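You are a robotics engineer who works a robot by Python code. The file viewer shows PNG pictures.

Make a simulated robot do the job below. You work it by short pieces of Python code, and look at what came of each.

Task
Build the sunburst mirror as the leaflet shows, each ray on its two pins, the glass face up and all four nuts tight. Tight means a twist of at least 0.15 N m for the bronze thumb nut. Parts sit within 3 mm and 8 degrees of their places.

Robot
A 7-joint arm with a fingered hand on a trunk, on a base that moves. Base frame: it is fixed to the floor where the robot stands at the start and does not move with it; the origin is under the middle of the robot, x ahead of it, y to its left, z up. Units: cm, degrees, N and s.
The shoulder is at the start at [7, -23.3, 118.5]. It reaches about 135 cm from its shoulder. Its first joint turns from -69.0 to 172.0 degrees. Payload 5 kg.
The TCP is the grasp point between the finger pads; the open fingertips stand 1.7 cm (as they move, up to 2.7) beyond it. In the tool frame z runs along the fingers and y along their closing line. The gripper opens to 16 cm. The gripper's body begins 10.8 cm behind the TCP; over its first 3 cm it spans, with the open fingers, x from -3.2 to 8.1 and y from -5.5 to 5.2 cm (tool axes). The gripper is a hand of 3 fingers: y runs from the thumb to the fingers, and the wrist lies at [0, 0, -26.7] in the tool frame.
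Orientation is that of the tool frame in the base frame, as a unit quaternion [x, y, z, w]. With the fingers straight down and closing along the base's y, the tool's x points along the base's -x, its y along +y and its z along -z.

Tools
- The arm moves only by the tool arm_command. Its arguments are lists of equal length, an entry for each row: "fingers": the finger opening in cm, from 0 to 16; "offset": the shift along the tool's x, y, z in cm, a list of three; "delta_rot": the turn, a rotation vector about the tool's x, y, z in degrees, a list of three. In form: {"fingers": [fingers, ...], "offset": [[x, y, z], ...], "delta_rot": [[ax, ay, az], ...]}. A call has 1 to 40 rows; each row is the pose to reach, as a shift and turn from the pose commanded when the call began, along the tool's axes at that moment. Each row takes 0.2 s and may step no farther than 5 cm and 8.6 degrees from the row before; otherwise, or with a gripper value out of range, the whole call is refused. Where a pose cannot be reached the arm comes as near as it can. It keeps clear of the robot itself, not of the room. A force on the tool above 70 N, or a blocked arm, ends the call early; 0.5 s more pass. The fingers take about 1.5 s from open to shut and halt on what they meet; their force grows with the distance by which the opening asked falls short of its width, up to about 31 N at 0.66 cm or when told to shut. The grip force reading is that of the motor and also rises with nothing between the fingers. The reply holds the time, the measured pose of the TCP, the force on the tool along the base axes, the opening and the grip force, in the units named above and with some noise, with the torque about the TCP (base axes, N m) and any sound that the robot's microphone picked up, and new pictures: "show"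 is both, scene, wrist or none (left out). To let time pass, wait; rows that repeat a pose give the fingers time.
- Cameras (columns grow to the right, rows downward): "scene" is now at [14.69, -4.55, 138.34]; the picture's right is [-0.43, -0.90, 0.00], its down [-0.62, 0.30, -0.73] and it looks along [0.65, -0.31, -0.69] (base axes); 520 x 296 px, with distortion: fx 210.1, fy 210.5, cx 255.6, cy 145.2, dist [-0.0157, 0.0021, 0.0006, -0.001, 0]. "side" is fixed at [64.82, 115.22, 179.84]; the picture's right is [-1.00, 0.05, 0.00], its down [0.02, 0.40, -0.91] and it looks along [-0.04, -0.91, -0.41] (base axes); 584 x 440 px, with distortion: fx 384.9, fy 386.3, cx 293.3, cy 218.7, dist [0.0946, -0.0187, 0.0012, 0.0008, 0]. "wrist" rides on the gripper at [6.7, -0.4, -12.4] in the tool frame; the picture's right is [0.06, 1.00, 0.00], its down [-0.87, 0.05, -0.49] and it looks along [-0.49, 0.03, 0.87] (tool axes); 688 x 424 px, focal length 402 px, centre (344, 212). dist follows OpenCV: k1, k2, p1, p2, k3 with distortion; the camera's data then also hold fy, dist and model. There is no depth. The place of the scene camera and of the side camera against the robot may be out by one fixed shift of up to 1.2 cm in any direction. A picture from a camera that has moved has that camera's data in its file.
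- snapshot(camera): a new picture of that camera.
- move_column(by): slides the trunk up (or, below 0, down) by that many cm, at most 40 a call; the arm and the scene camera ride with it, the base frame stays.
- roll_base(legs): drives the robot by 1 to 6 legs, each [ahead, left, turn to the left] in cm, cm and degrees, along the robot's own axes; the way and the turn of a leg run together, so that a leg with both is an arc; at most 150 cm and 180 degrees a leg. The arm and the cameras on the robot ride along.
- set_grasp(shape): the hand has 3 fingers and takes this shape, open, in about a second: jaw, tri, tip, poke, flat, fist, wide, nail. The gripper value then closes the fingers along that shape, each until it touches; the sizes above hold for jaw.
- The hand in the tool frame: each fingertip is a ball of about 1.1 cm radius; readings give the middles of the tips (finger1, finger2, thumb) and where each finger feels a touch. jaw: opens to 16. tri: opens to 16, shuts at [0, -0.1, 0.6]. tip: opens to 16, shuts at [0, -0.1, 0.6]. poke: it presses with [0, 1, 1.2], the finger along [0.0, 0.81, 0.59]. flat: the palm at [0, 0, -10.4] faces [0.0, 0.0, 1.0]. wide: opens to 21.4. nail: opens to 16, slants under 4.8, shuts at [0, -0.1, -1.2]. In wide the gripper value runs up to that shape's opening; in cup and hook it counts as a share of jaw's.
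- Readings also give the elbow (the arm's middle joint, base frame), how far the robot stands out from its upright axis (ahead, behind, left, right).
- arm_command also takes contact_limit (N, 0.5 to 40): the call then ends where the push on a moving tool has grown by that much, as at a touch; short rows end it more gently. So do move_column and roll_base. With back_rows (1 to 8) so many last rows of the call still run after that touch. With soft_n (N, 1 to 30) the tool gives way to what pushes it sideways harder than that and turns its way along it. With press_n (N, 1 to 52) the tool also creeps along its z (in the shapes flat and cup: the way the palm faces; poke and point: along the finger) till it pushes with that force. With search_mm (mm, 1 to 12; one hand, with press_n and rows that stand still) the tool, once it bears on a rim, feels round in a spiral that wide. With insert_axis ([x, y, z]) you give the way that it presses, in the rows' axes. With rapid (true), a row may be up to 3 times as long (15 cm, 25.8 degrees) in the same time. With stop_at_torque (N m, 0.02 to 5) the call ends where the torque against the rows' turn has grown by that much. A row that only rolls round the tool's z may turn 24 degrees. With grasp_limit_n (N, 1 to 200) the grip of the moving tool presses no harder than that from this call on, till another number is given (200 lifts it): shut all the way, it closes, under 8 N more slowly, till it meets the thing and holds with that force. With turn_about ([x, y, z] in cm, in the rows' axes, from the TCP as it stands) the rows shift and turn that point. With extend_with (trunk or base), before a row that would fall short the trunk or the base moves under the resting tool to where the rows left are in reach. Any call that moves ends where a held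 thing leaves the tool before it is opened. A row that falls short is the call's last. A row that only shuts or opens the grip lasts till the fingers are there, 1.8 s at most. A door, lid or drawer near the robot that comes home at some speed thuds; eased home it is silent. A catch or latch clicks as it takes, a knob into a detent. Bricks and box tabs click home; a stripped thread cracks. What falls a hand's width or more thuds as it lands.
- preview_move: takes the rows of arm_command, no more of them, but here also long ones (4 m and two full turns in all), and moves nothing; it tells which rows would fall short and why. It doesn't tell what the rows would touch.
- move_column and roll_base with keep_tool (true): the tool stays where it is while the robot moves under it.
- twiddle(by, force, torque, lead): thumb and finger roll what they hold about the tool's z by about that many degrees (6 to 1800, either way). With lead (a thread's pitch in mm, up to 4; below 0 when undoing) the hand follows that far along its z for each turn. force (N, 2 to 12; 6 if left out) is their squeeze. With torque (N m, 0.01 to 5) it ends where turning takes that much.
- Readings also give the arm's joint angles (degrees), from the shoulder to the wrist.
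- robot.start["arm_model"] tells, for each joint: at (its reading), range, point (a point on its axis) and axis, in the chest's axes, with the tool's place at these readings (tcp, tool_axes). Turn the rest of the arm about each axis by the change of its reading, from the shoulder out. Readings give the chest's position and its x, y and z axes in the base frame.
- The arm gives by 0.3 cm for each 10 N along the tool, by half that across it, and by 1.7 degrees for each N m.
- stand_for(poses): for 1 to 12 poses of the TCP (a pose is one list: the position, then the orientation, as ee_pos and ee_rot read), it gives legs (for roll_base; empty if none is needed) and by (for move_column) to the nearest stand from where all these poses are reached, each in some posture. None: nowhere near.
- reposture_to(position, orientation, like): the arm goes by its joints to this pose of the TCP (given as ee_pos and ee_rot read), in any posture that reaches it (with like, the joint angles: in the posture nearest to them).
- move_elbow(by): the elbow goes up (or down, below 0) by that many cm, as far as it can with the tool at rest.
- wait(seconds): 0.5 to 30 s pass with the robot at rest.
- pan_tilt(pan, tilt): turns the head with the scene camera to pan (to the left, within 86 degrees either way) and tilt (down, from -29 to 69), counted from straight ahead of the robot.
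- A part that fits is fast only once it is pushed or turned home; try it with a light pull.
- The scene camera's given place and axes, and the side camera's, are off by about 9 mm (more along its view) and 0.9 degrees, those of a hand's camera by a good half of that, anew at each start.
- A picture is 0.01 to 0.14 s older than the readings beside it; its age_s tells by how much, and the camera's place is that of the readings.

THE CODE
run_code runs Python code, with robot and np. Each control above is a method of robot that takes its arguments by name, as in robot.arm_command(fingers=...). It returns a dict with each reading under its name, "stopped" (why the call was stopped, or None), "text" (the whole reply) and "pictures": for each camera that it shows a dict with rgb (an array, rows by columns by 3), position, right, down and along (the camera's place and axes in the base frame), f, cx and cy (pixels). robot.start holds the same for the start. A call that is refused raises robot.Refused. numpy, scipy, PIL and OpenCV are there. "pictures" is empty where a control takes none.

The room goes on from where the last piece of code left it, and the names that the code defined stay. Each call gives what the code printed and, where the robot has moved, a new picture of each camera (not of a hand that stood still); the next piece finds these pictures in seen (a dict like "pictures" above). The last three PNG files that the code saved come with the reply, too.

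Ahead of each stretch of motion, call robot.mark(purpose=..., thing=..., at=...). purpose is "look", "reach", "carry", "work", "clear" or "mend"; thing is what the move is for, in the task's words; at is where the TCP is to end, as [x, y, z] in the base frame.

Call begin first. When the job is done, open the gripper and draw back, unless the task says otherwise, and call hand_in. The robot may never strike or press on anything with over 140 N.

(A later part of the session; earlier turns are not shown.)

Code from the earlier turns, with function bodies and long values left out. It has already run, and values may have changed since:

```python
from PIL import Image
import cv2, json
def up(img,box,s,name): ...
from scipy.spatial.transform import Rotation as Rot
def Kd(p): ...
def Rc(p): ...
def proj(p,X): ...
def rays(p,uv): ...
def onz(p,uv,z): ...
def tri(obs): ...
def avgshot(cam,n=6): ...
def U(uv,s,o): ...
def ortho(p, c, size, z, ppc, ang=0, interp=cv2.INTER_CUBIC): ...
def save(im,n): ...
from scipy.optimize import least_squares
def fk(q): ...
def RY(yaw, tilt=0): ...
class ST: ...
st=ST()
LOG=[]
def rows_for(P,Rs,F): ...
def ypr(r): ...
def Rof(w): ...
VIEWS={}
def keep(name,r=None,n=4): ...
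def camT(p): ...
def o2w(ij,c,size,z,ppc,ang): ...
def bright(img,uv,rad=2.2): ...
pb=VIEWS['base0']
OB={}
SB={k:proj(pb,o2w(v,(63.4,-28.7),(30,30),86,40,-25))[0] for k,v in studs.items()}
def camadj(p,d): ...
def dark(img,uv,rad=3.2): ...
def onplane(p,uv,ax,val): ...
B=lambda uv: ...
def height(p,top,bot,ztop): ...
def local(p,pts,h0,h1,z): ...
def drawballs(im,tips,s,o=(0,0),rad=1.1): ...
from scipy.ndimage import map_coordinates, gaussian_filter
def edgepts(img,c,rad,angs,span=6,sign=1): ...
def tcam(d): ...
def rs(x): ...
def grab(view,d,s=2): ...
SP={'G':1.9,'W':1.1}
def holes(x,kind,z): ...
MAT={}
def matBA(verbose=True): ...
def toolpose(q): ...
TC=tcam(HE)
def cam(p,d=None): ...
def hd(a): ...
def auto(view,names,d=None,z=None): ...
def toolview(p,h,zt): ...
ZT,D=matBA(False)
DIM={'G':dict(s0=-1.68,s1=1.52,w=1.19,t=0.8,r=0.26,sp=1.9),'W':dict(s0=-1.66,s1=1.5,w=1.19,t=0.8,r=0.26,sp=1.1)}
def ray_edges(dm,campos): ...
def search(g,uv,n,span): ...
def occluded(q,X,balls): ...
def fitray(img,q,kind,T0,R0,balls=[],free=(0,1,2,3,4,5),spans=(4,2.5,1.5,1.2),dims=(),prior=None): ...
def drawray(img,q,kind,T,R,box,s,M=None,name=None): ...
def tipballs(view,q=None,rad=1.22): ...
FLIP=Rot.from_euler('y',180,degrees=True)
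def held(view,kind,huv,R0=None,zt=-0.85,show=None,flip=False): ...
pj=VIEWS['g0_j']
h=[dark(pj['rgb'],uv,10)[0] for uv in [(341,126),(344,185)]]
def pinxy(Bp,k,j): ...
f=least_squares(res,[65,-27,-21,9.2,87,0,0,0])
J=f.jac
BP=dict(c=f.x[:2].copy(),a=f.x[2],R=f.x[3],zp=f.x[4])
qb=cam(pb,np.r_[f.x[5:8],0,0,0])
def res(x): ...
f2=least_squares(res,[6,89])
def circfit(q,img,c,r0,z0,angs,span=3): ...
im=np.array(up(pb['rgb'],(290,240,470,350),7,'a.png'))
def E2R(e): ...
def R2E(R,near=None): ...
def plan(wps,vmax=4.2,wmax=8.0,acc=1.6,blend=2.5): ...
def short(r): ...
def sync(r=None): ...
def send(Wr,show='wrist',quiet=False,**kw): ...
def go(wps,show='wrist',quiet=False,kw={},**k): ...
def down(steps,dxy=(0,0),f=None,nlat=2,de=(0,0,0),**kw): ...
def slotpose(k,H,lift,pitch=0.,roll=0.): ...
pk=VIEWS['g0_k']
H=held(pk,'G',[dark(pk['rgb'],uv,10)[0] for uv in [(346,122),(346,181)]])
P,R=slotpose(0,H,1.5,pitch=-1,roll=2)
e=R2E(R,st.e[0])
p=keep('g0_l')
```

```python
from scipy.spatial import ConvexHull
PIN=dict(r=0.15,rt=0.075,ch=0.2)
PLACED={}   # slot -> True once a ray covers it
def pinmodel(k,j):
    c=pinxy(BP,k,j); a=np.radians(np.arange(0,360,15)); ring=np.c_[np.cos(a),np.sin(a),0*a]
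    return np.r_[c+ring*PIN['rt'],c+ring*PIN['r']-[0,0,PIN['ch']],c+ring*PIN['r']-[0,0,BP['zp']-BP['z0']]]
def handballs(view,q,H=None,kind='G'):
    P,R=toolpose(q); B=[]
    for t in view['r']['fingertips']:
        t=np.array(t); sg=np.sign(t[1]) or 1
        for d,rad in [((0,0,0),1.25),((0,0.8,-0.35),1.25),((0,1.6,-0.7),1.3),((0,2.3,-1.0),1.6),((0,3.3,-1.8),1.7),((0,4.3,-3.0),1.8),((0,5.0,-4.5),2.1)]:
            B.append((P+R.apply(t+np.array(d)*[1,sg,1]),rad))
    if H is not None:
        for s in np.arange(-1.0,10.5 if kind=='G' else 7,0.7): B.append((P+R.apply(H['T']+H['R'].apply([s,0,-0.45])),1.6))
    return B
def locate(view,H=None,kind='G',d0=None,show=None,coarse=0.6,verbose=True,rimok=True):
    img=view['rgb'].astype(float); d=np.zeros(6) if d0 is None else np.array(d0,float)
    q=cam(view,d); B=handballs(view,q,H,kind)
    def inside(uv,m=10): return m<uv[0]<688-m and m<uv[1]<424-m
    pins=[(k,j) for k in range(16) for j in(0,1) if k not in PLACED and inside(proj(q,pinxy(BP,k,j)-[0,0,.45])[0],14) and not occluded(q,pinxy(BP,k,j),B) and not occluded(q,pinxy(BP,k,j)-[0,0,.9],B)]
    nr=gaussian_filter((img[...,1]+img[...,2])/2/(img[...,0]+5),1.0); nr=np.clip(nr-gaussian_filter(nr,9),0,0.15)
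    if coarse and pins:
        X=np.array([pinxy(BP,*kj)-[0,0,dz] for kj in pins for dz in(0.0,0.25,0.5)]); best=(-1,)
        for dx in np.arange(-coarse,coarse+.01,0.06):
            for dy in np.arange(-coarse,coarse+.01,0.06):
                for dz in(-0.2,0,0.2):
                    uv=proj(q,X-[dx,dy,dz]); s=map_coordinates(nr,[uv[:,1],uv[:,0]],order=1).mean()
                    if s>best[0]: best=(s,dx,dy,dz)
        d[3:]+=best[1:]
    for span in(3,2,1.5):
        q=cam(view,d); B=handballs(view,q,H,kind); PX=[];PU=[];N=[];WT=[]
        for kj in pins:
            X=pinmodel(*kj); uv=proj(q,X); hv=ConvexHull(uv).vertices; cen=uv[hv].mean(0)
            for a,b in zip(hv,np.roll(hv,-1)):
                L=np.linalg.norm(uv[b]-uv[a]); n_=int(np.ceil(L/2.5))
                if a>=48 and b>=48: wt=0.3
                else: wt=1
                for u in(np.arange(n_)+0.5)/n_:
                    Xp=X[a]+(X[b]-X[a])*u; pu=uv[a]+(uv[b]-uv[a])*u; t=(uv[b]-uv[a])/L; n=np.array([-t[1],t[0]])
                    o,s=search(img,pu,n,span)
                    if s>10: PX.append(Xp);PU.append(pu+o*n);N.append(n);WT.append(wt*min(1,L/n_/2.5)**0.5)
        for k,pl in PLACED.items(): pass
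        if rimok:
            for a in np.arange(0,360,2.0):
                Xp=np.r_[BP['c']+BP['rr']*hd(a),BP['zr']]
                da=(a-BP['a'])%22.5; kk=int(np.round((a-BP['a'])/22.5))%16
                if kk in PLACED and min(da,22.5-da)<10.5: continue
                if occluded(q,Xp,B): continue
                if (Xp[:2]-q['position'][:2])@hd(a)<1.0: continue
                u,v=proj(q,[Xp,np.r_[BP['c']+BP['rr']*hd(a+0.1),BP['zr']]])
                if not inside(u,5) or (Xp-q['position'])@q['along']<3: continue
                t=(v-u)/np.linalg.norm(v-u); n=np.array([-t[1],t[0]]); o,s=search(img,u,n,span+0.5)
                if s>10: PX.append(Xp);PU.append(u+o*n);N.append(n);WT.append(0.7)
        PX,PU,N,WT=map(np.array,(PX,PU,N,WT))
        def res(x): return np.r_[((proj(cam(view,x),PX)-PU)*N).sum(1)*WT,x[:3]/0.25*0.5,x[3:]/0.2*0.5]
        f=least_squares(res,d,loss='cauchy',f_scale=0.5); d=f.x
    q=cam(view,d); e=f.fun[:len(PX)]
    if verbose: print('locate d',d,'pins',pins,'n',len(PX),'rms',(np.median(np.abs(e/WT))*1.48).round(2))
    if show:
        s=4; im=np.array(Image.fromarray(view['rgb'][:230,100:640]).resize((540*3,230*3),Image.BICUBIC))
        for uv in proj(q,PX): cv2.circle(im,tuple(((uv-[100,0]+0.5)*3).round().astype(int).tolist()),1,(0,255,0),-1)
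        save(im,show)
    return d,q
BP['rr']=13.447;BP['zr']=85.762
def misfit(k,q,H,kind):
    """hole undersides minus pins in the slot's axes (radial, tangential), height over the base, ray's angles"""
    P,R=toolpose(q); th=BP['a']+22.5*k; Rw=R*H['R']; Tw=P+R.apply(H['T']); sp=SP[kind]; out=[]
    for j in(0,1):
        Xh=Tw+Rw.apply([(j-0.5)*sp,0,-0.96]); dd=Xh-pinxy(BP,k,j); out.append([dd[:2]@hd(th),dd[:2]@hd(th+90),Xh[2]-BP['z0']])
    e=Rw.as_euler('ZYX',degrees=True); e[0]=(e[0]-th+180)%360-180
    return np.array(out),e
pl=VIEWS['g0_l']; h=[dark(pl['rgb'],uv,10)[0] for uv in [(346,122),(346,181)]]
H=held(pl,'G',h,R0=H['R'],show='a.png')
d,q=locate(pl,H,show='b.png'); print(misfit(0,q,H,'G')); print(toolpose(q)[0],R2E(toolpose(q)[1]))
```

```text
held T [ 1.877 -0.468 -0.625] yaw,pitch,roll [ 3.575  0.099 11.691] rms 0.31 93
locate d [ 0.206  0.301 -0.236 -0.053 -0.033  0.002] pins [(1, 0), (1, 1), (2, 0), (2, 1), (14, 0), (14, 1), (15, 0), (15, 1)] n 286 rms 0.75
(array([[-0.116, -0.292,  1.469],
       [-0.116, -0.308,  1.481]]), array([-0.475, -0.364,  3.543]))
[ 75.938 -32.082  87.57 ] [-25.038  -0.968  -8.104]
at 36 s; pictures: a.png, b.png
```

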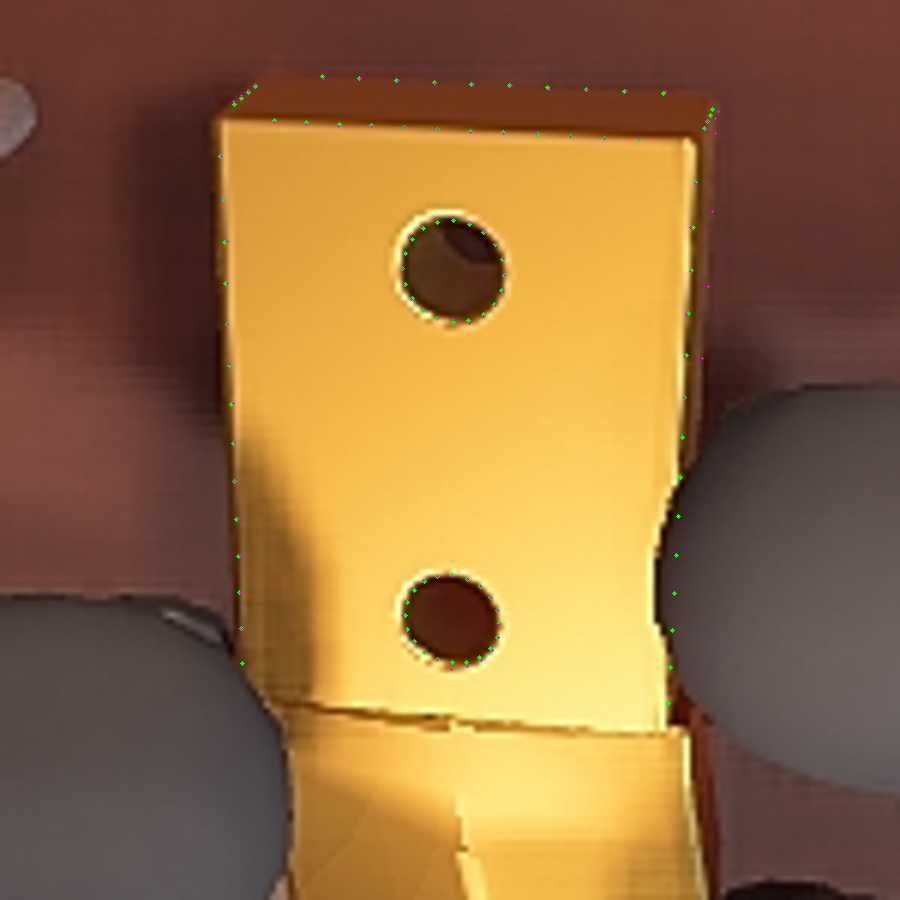

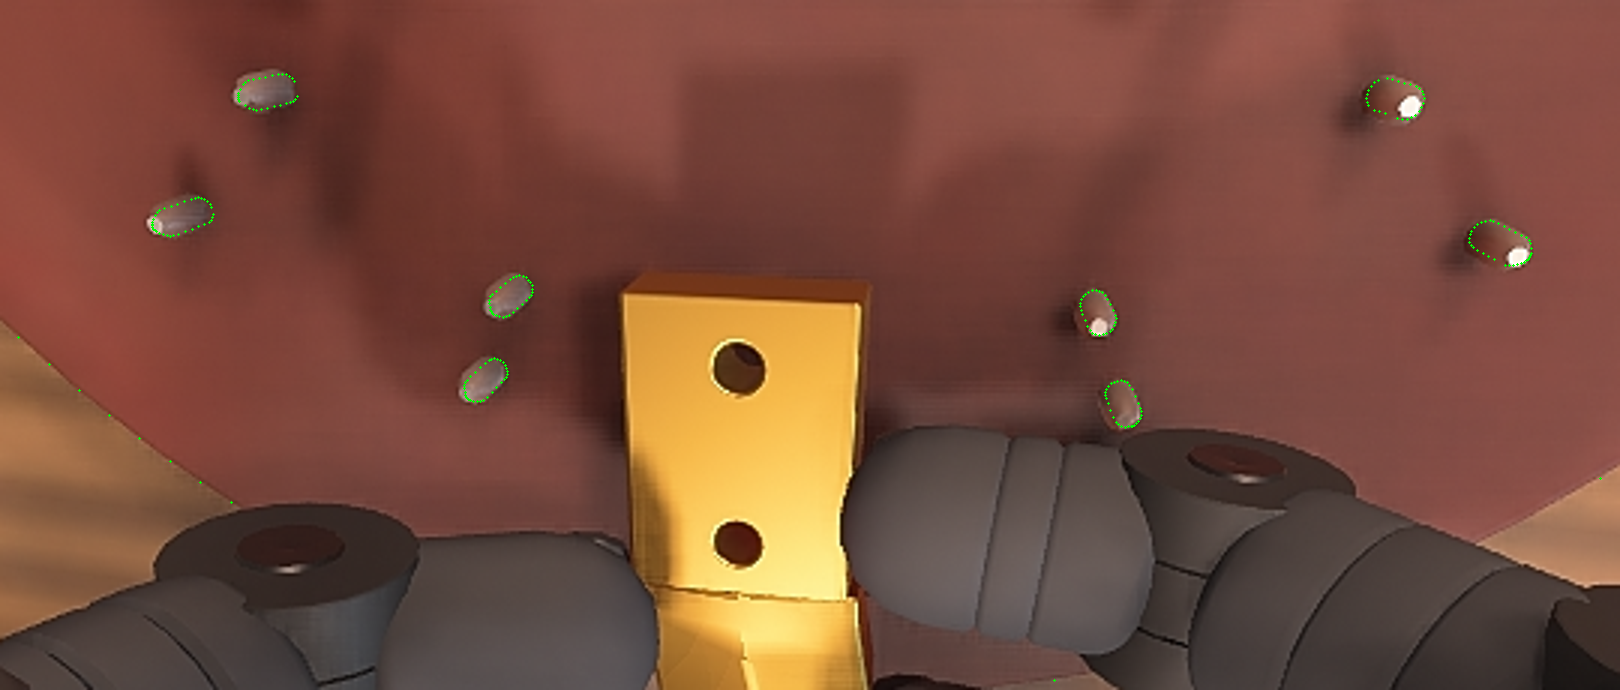

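```python
PIN.update(r=0.168,rt=0.09,ch=0.25)
d,q=locate(pl,H,d0=d,coarse=0,show='b.png'); print(misfit(0,q,H,'G'))
def corrected(k,q,H,lift,pitch=0.,roll=0.):
    """commanded pose that should bring the held ray to the slot"""
    P,R=toolpose(q); Pd,Rd=slotpose(k,H,lift,pitch,roll)
    return st.p+(Pd-P),R2E((Rd*R.inv())*st.R,st.e[0])
Pn,en=corrected(0,q,H,1.1,pitch=-1,roll=2); print(Pn-st.p,en-st.e)
w0_=np.r_[st.p,st.e,0];w1=np.r_[Pn,en,0]
r=send([w0_+(w1-w0_)*a for a in(0.4,0.8,1)])
p=keep('g0_m')
H=held(p,'G',[dark(p['rgb'],uv,10)[0] for uv in [(346,122),(346,181)]],R0=H['R'])
d,q=locate(p,H,d0=np.r_[d[:3],0,0,0],coarse=0.3,show='a.png'); print(misfit(0,q,H,'G')); print(toolpose(q)[0],R2E(toolpose(q)[1]))
```

```text
locate d [-0.047  0.132 -0.162 -0.072  0.048 -0.046] pins [(1, 0), (1, 1), (2, 0), (2, 1), (14, 0), (14, 1), (15, 0), (15, 1)] n 298 rms 0.64
(array([[-0.107, -0.256,  1.441],
       [-0.107, -0.269,  1.461]]), array([-0.398, -0.613,  3.37 ]))
[ 0.198  0.227 -0.343] [ 0.424 -0.459 -1.348]
t 36.4 pos [76.28, -31.72, 87.13] E [-24.3   -1.78  -9.36] F [-0.1, 0.4, -1.2] T [-0.01, 0.0, -0.02] open 1.83 gf 5.0 q7 86.0 | stop: None
    cmd [ 76.37 -31.56  87.29] [-24.07  -2.15  -9.4 ] tips [[1.52, 1.7, -1.15], [-1.44, 1.98, -1.22], [-0.05, -2.34, -1.26]] touch [[1.46, 0.78, -0.99], [-1.07, 1.25, -0.44], [-0.05, -1.45, -0.28]] 
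held T [ 1.886 -0.471 -0.653] yaw,pitch,roll [ 3.541  0.15  12.748] rms 0.34 87
locate d [ 0.052  0.173 -0.28  -0.078  0.02  -0.077] pins [(1, 0), (1, 1), (2, 0), (2, 1), (14, 0), (14, 1), (15, 0), (15, 1)] n 301 rms 0.65
(array([[-0.058,  0.117,  0.937],
       [-0.059,  0.114,  0.966]]), array([-0.072, -0.877,  3.287]))
[ 76.147 -31.717  87.032] [-24.58   -1.605  -9.382]
at 36 s; pictures: scene, wrist, side, b.png, a.png
```

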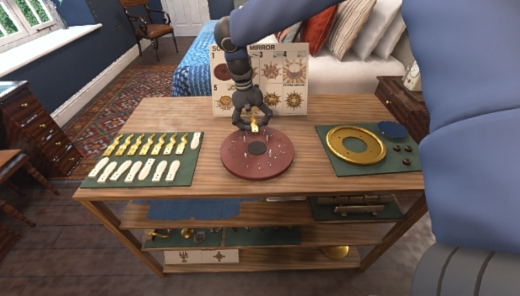

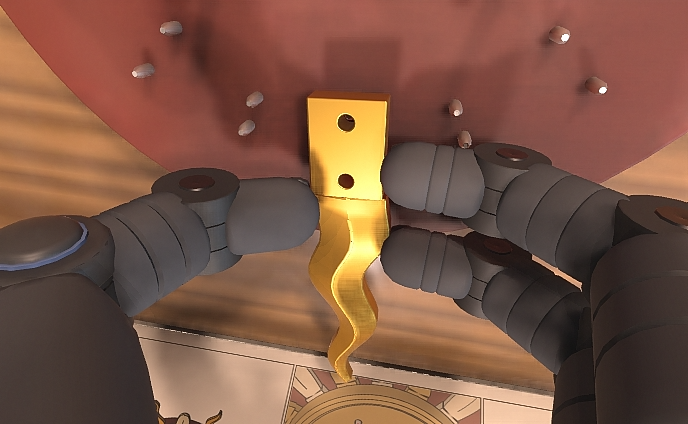

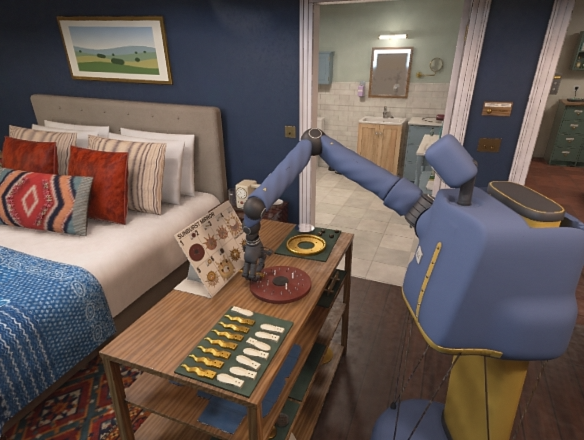

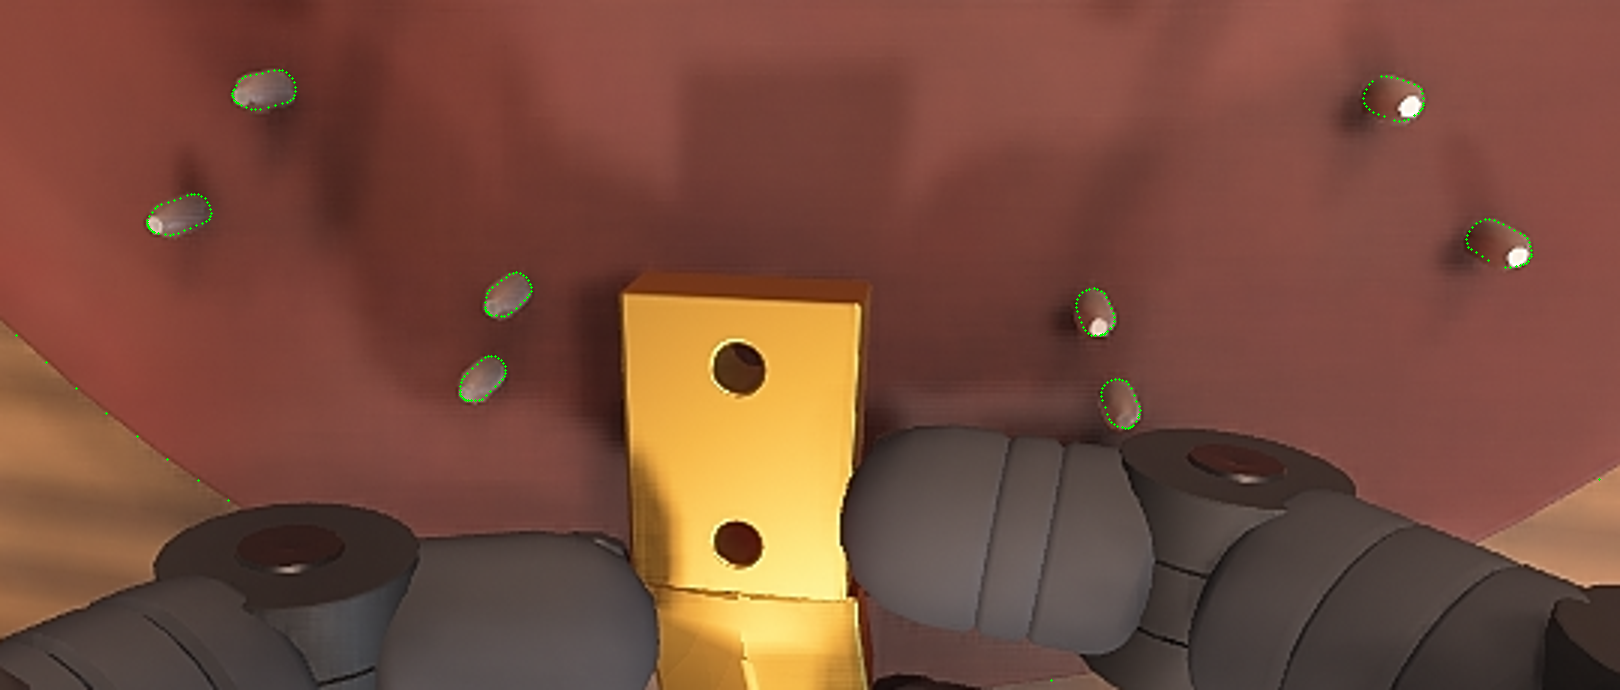

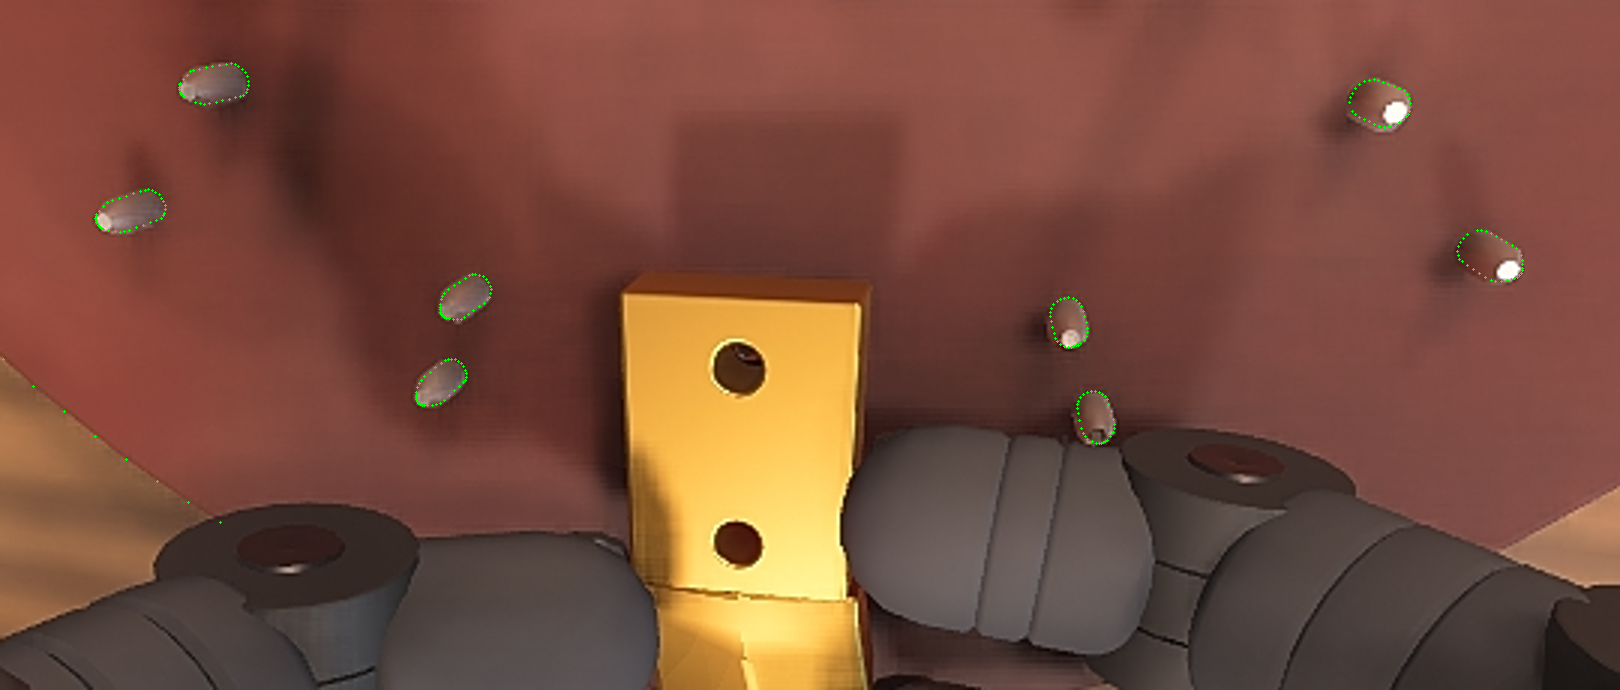

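```python
th=BP['a']
dxy=0.05*hd(th)-0.10*hd(th+90)
robot.mark(purpose='carry',thing='gold ray 1',at=[76.2,-31.8,86.3])
r=down([0.04,0.1,0.13,0.13,0.13,0.13,0.1],dxy=dxy,nlat=1,contact_limit=2.0)
p=keep('g0_n')
H=held(p,'G',[dark(p['rgb'],uv,10)[0] for uv in [(346,122),(346,181)]],R0=H['R'],show='b.png')
d,q=locate(p,H,d0=np.r_[d[:3],0,0,0],coarse=0.3,show='a.png'); print(misfit(0,q,H,'G')); print(toolpose(q)[0],R2E(toolpose(q)[1]))
```

```text
t 38.0 pos [76.22, -31.9, 86.91] E [-24.3   -1.78  -9.36] F [1.9, -1.2, -0.2] T [0.03, 0.03, 0.02] open 1.83 gf 5.2 q7 86.0 | stop: stopped in row 5: the force on the tool changed by as much as was asked; the commanded pose now lies on the row's line, as far along as the tool got
    cmd [ 76.38 -31.67  86.91] [-24.07  -2.15  -9.4 ] tips [[1.52, 1.7, -1.15], [-1.44, 1.98, -1.22], [-0.05, -2.34, -1.26]] touch [[1.3, 0.79, -0.91], [-1.11, 1.31, -0.45], [-0.01, -1.55, -0.32]] 
held T [ 1.828 -0.477 -0.665] yaw,pitch,roll [ 3.777  1.398 11.654] rms 0.37 90
locate d [-0.171  0.566 -0.171 -0.038  0.108  0.065] pins [(1, 0), (2, 0), (2, 1), (14, 0), (14, 1), (15, 0), (15, 1)] n 201 rms 0.94
(array([[-0.067, -0.071,  0.886],
       [-0.067, -0.069,  0.863]]), array([0.062, 0.681, 1.841]))
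[ 76.051 -31.845  86.931] [-24.461  -1.338  -9.747]
at 38 s; pictures: scene, wrist, side, b.png, a.png
```

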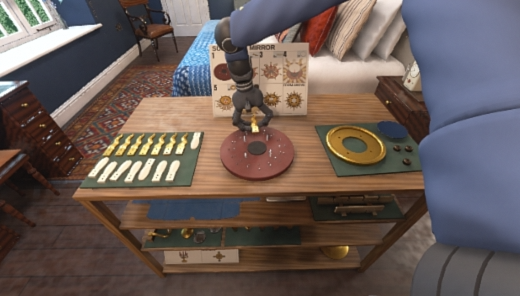

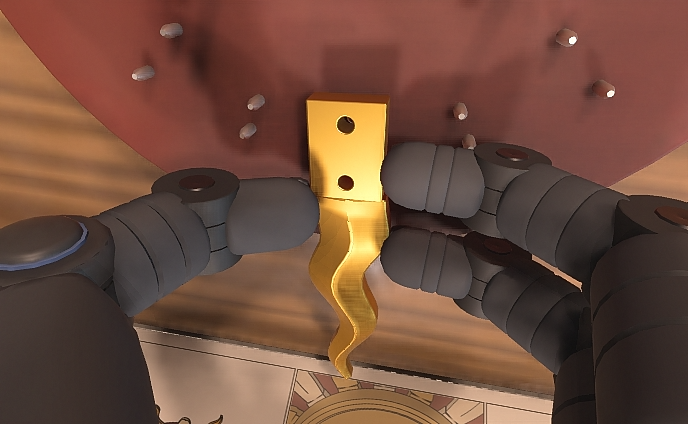

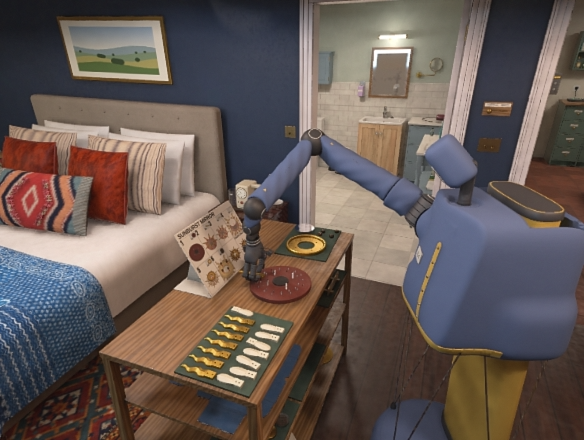

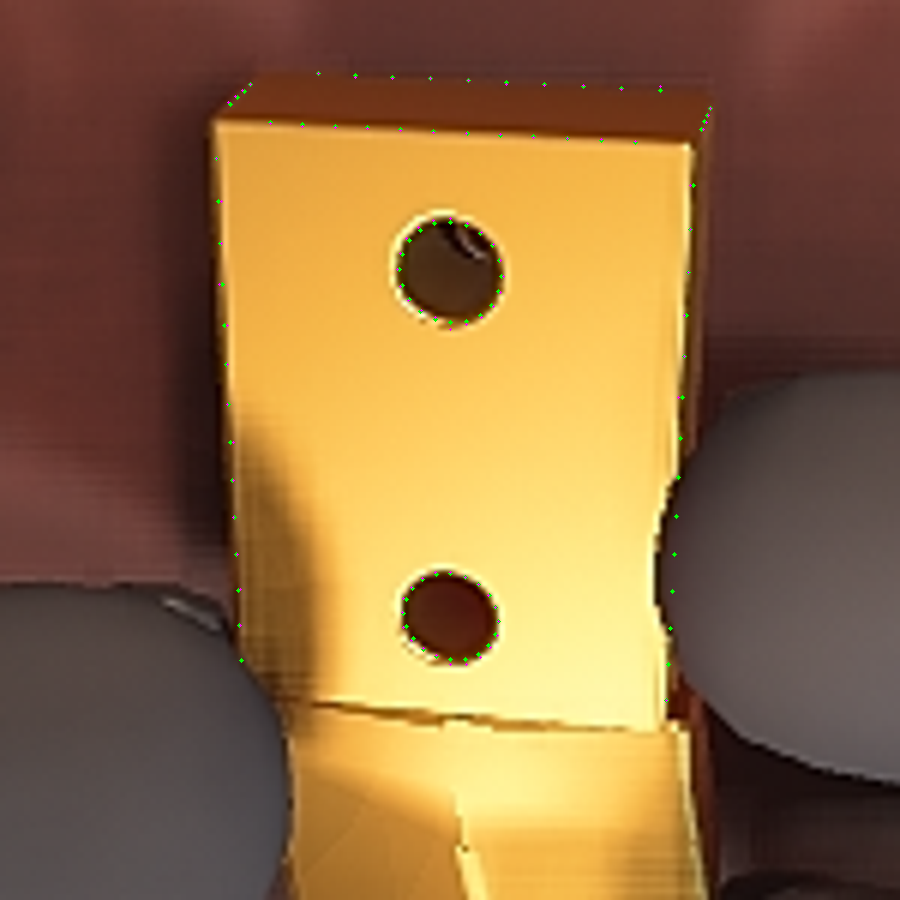

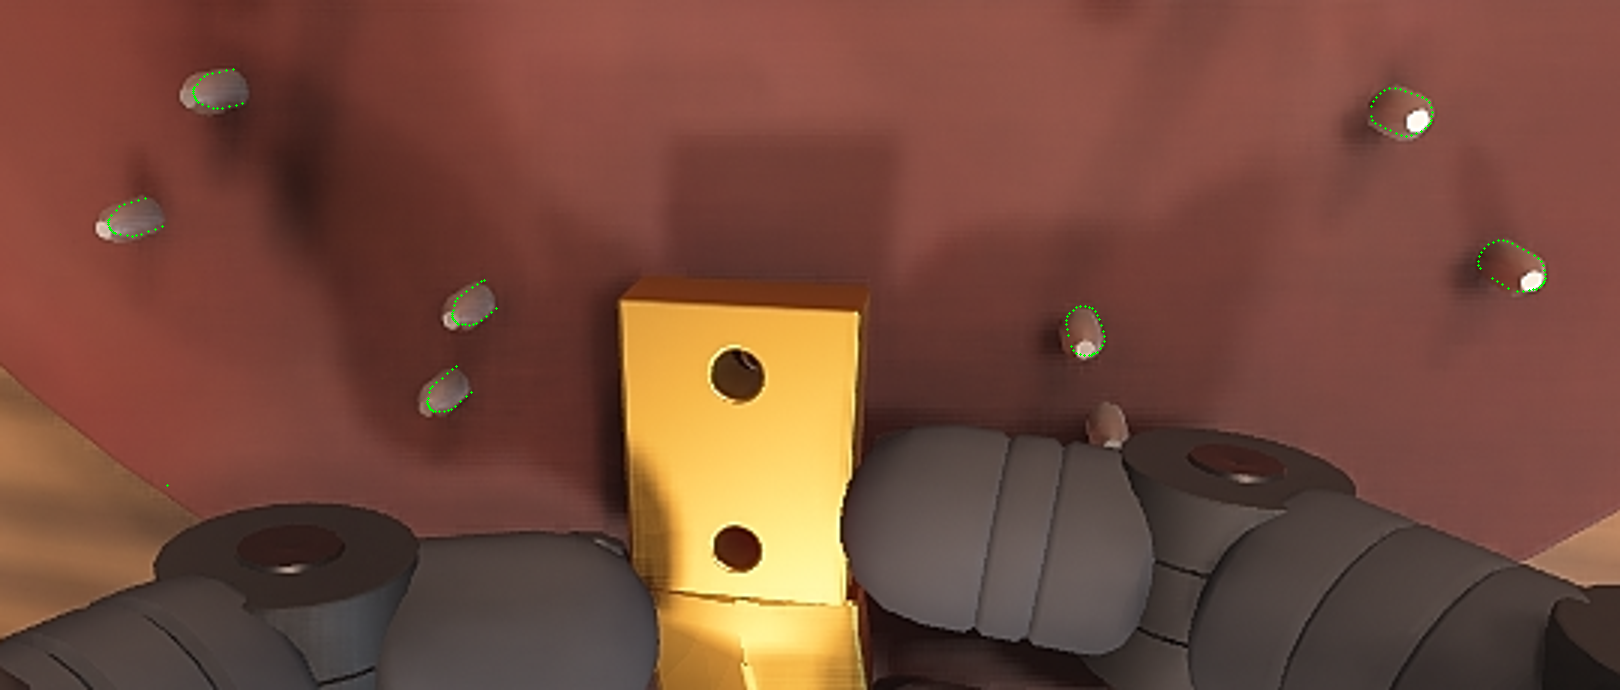

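```python
def pinhull(q,kj,step=2.0):
    X=pinmodel(*kj); uv=proj(q,X); hv=ConvexHull(uv).vertices; cen=uv[hv].mean(0); out=[]
    for a,b in zip(hv,np.roll(hv,-1)):
        L=np.linalg.norm(uv[b]-uv[a]); n_=int(np.ceil(L/step)); t=(uv[b]-uv[a])/L; n=np.array([-t[1],t[0]])
        if n@(uv[a]-cen)<0: n=-n
        for u in(np.arange(n_)+0.5)/n_: out.append((X[a]+(X[b]-X[a])*u,uv[a]+(uv[b]-uv[a])*u,n,L/n_,a>=48 and b>=48))
    return out
def chroma(img):
    img=img.astype(float); return gaussian_filter((img[...,1]+img[...,2])/2/(img[...,0]+8),0.5)
def locate(view,H=None,kind='G',d0=None,show=None,rng=12,verbose=True):
    img=view['rgb'].astype(float); d=np.r_[DROT,0,0,0] if d0 is None else np.array(d0,float)
    q=cam(view,d); B=handballs(view,q,H,kind); ch=chroma(img)
    def inside(uv,m=10): return m<uv[0]<688-m and m<uv[1]<424-m
    pins=[(k,j) for k in range(16) for j in(0,1) if k not in PLACED and inside(proj(q,pinxy(BP,k,j)-[0,0,.45])[0],12) and not occluded(q,pinxy(BP,k,j),B) and not occluded(q,pinxy(BP,k,j)-[0,0,.9],B)]
    def prior(x): return np.r_[(x[:3]-DROT)/0.15,x[3:]/0.15]
    for rg,stp in((rng,0.5),(2.5,0.15)):
        q=cam(view,d); obs=[]
        for kj in pins:
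            hl=pinhull(q,kj); uv=np.array([h[1] for h in hl]); n=np.array([h[2] for h in hl]); w=np.array([h[3] for h in hl])
            sx,sy=np.meshgrid(np.arange(-rg,rg+.01,stp),np.arange(-rg,rg+.01,stp)); sh=np.c_[sx.ravel(),sy.ravel()]
            def smp(o): P=uv[None]+o*n[None]+sh[:,None]; return map_coordinates(ch,[P[...,1],P[...,0]],order=1,mode='nearest')
            sc=(np.clip(smp(-1.1)-smp(1.1),-0.12,0.12)*w).sum(1)/w.sum(); i=np.argmax(sc); X=pinxy(BP,*kj)-[0,0,0.4]
            if sc[i]>0.025: obs.append((X,proj(q,X)[0]+sh[i],sc[i],kj))
        X=np.array([o[0] for o in obs]); UV=np.array([o[1] for o in obs])
        f=least_squares(lambda x:np.r_[((proj(cam(view,x),X)-UV)/0.35).ravel(),prior(x)],d,loss='soft_l1',f_scale=1.5); d=f.x
    q=cam(view,d); e=(proj(q,X)-UV)
    if verbose: print('locate d',d,[(o[3],np.round(ee,1).tolist()) for o,ee in zip(obs,e)])
    view['pinobs']=(X,UV,[o[3] for o in obs])
    if show:
        im=np.array(Image.fromarray(view['rgb'][:230,100:640]).resize((540*3,230*3),Image.BICUBIC))
        for kj in pins:
            for h in pinhull(q,kj): cv2.circle(im,tuple(((h[1]-[100,0]+0.5)*3).round().astype(int).tolist()),1,(0,255,0),-1)
        save(im,show)
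    return d,q
DROT=np.array([0.1,0.2,0.])
for v in('g0_l','g0_m','g0_n'):
    p=VIEWS[v]; H=held(p,'G',[dark(p['rgb'],uv,10)[0] for uv in [(346,122),(346,181)]],R0=H['R'])
    d,q=locate(p,H,show='a.png'); print(misfit(0,q,H,'G'),toolpose(q)[0],p['ee_pos'])
```

```text
held T [ 1.877 -0.468 -0.625] yaw,pitch,roll [ 3.575  0.098 11.691] rms 0.31 93
locate d [ 0.223  0.196 -0.11  -0.054 -0.046 -0.072] [((1, 0), [-0.3, -0.1]), ((1, 1), [-0.2, 0.1]), ((2, 0), [0.1, 0.1]), ((2, 1), [0.2, -0.1]), ((14, 0), [-0.3, 0.0]), ((14, 1), [0.4, -0.7]), ((15, 0), [0.0, 0.2]), ((15, 1), [0.2, 0.2])]
(array([[-0.089, -0.285,  1.398],
       [-0.089, -0.296,  1.413]]), array([-0.349, -0.456,  3.598])) [ 75.967 -32.079  87.504] [ 76.07 -32.07  87.61]
held T [ 1.886 -0.471 -0.653] yaw,pitch,roll [ 3.541  0.15  12.748] rms 0.34 87
locate d [ 0.209  0.153 -0.288 -0.089 -0.026 -0.101] [((1, 0), [-0.9, -0.1]), ((1, 1), [-0.9, 0.5]), ((2, 0), [0.8, -2.4]), ((2, 1), [-0.1, 0.4]), ((14, 0), [0.4, -0.2]), ((14, 1), [-0.2, 0.1]), ((15, 0), [1.3, -0.4]), ((15, 1), [-0.0, 0.7])]
(array([[-0.061,  0.102,  0.906],
       [-0.062,  0.099,  0.934]]), array([-0.082, -0.839,  3.441])) [ 76.139 -31.73   87.   ] [ 76.28 -31.72  87.13]
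held T [ 1.828 -0.477 -0.665] yaw,pitch,roll [ 3.777  1.398 11.654] rms 0.37 90
locate d [ 0.101  0.193 -0.244 -0.099  0.074 -0.107] [((1, 0), [-1.0, 0.0]), ((2, 0), [0.6, -2.2]), ((2, 1), [-0.4, 0.7]), ((14, 0), [0.5, -0.6]), ((14, 1), [-0.4, 0.1]), ((15, 0), [0.5, 0.0]), ((15, 1), [-0.0, 0.6])]
(array([[-0.06 , -0.046,  0.718],
       [-0.06 , -0.046,  0.704]]), array([-0.008,  0.429,  2.227])) [ 76.063 -31.828  86.778] [ 76.22 -31.9   86.91]
at 38 s; pictures: a.png
```

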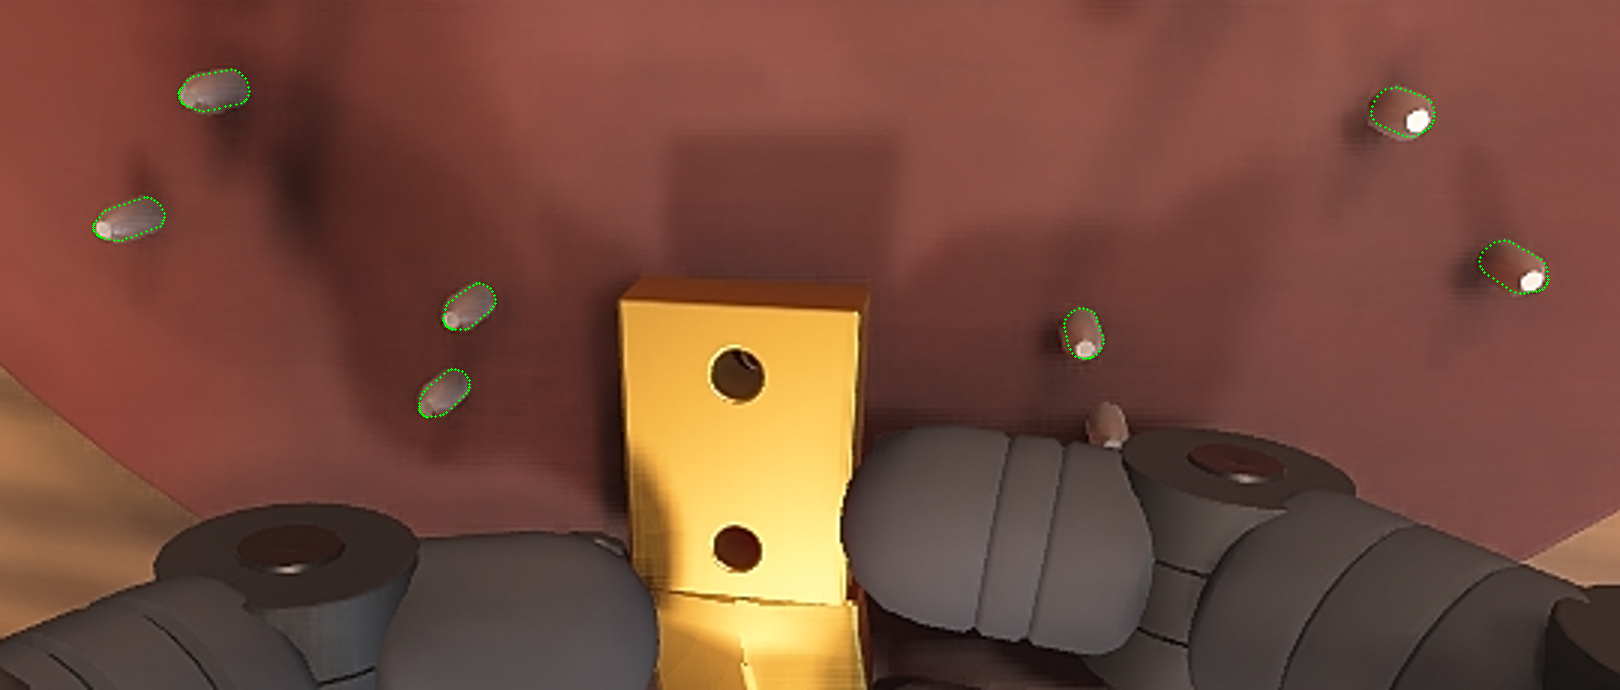

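```python
r=down([0.05,0.12,0.13,0.13,0.1],dxy=0.11*hd(th)+0.03*hd(th+90),nlat=1,contact_limit=3.5)
p=keep('g0_o')
H=held(p,'G',[dark(p['rgb'],uv,10)[0] for uv in [(346,123),(346,182)]],R0=H['R'],show='b.png')
d,q=locate(p,H,show='a.png'); print(misfit(0,q,H,'G'),toolpose(q)[0])
```

```text
t 39.8 pos [76.3, -31.89, 86.55] E [-24.51  -2.    -9.19] F [0.1, 0.3, 0.0] T [0.04, 0.0, -0.05] open 1.84 gf 4.9 q7 85.8 | stop: stopped in row 5: the force on the tool changed by as much as was asked; the commanded pose now lies on the row's line, as far along as the tool got
    cmd [ 76.49 -31.68  86.55] [-24.07  -2.15  -9.4 ] tips [[1.47, 1.73, -1.13], [-1.44, 1.98, -1.22], [-0.05, -2.34, -1.26]] touch [[1.65, 1.63, -0.87], [-1.09, 1.29, -0.29], [-0.12, -1.54, -0.18]] 
held T [ 1.856 -0.469 -0.629] yaw,pitch,roll [ 3.759  2.343 10.706] rms 0.4 88
locate d [ 0.187  0.204 -0.116 -0.009 -0.034 -0.066] [((1, 0), [-0.4, -0.2]), ((2, 0), [-0.1, -0.1]), ((2, 1), [0.2, 0.4]), ((14, 0), [-0.6, -0.2]), ((14, 1), [0.3, -0.2]), ((15, 0), [0.4, 0.1]), ((15, 1), [0.2, 0.4])]
(array([[ 0.088, -0.049,  0.36 ],
       [ 0.087, -0.057,  0.321]]), array([-0.253,  1.174,  1.508])) [ 76.24  -31.896  86.451]
at 40 s; pictures: scene, wrist, side, b.png, a.png
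```

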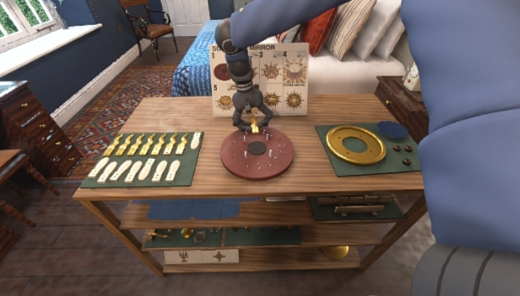

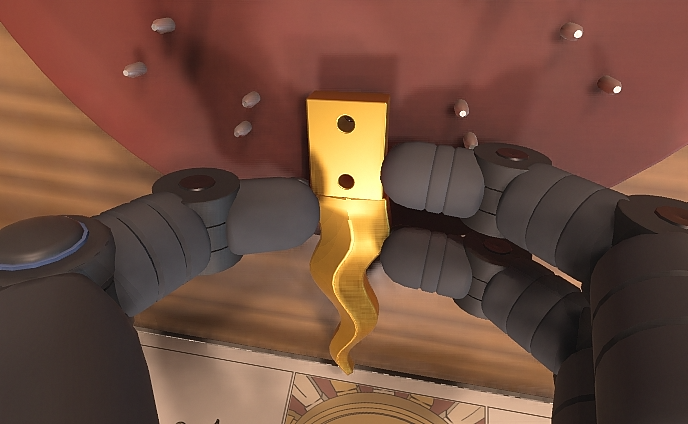

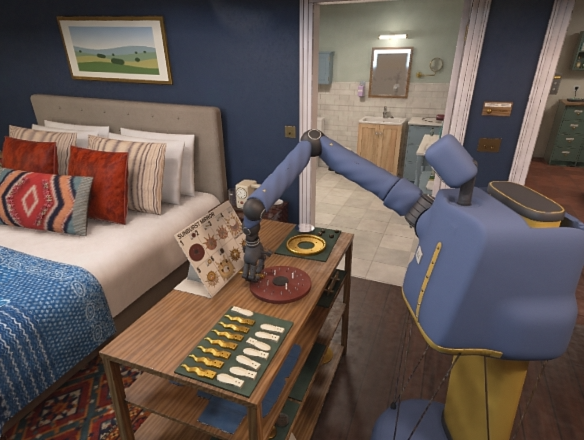

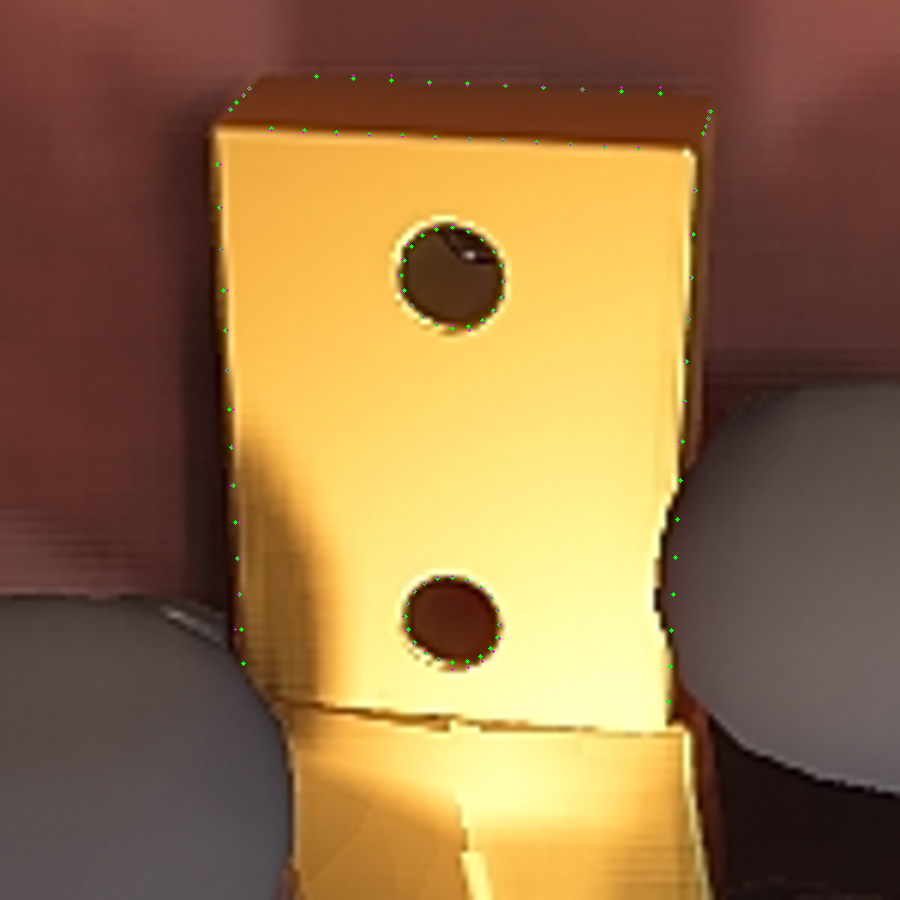

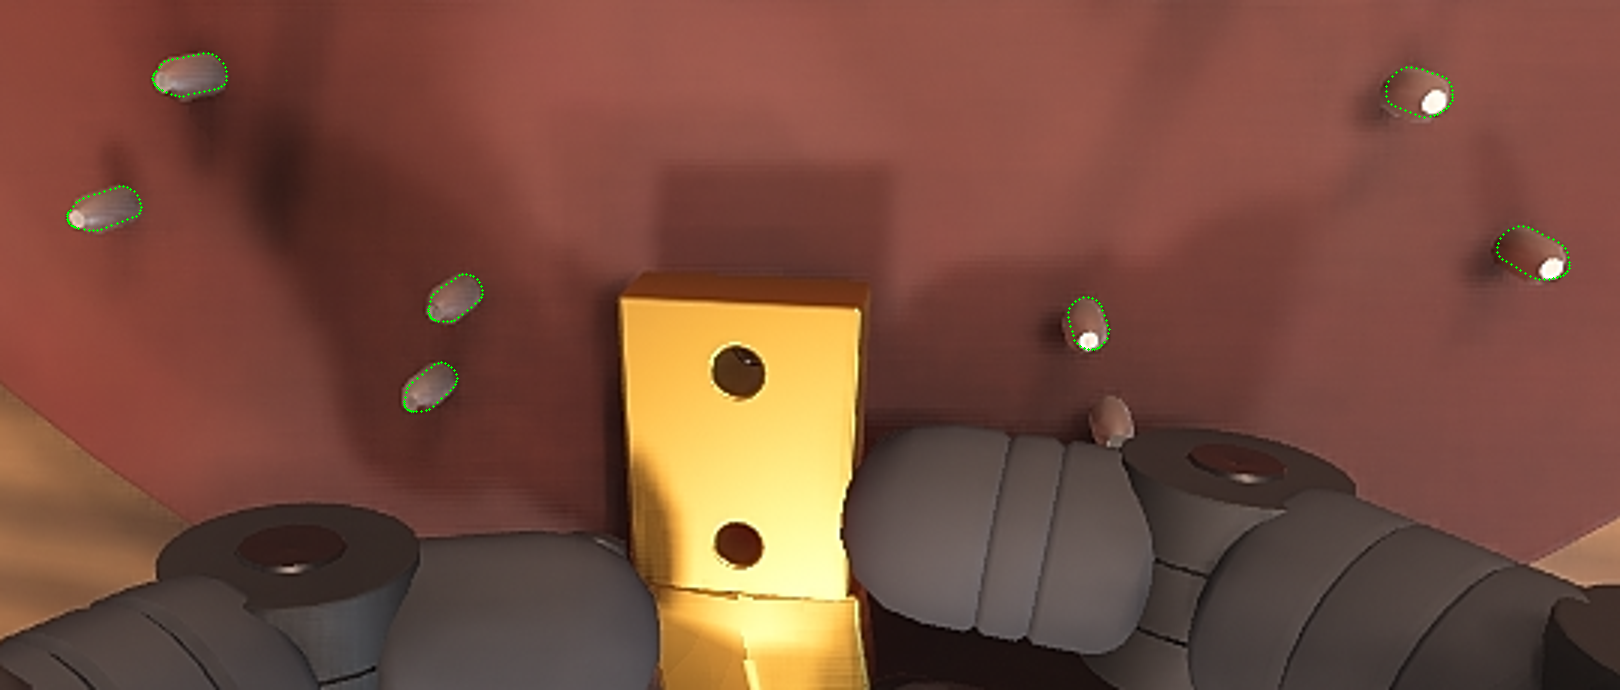

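```python
robot.mark(purpose='clear',thing='gold ray 1',at=[76.4,-31.7,90.4])
W=[[*(st.p+[0,0,dz]),*st.e,f] for dz,f in((0.02,2.3),(0.1,2.8),(0.35,3.0),(1.1,3.0),(2.2,3.0),(3.3,3.0),(3.9,3.0))]
r=send(W)
p=keep('g0_p'); PLACED[0]='G'
d,q=locate(p,None,show='a.png')
def checkplaced(view,q,k,show=None):
    kind='GW'[k%2]; th=BP['a']+22.5*k
    o=fitray(view['rgb'],q,kind,np.r_[BP['c']+BP['R']*hd(th),BP['z0']+0.96],Rot.from_euler('z',th,degrees=True),tipballs(view,q),spans=(4,3,2,1.5,1.2))
    dd=o['T'][:2]-BP['c']; e=o['R'].as_euler('ZYX',degrees=True); e[0]=(e[0]-th+180)%360-180
    print('slot',k,'radial %.2f tang %.2f lift %.2f'%(dd@hd(th)-BP['R'],dd@hd(th+90),o['T'][2]-BP['z0']-0.96),'ypr',e.round(1),'rms',round(o['rms'],2),len(o['M']))
    if show:
        c=np.clip(proj(q,o['T'])[0].round().astype(int),[60,60],[628,364]); drawray(view['rgb'],q,kind,o['T'],o['R'],(c[0]-60,c[1]-60,c[0]+60,c[1]+60),6,None,show)
    return o
o=checkplaced(p,q,0,'b.png')
```

```text
t 42.4 pos [76.35, -31.8, 90.23] E [-24.29  -1.9   -9.33] F [0.1, -0.1, 0.4] T [-0.01, -0.03, 0.0] open 3.03 gf 0.2 q7 85.0 | stop: None
    cmd [ 76.49 -31.68  90.45] [-24.07  -2.15  -9.4 ] tips [[1.47, 2.57, -1.19], [-1.44, 2.49, -1.15], [0.02, -2.76, -1.28]] touch None 
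locate d [ 0.144  0.209 -0.283 -0.061  0.058 -0.033] [((1, 0), [-0.3, -0.2]), ((1, 1), [-0.3, -0.2]), ((2, 0), [0.2, 0.1]), ((2, 1), [0.2, 0.2]), ((14, 0), [0.6, -0.3]), ((14, 1), [-0.5, 0.1]), ((15, 0), [-0.0, 0.2]), ((15, 1), [0.1, 0.0])]
slot 0 radial 0.01 tang -0.06 lift -0.04 ypr [1.2 0.1 1.5] rms 0.24 98
at 42 s; pictures: scene, wrist, side, a.png, b.png
```

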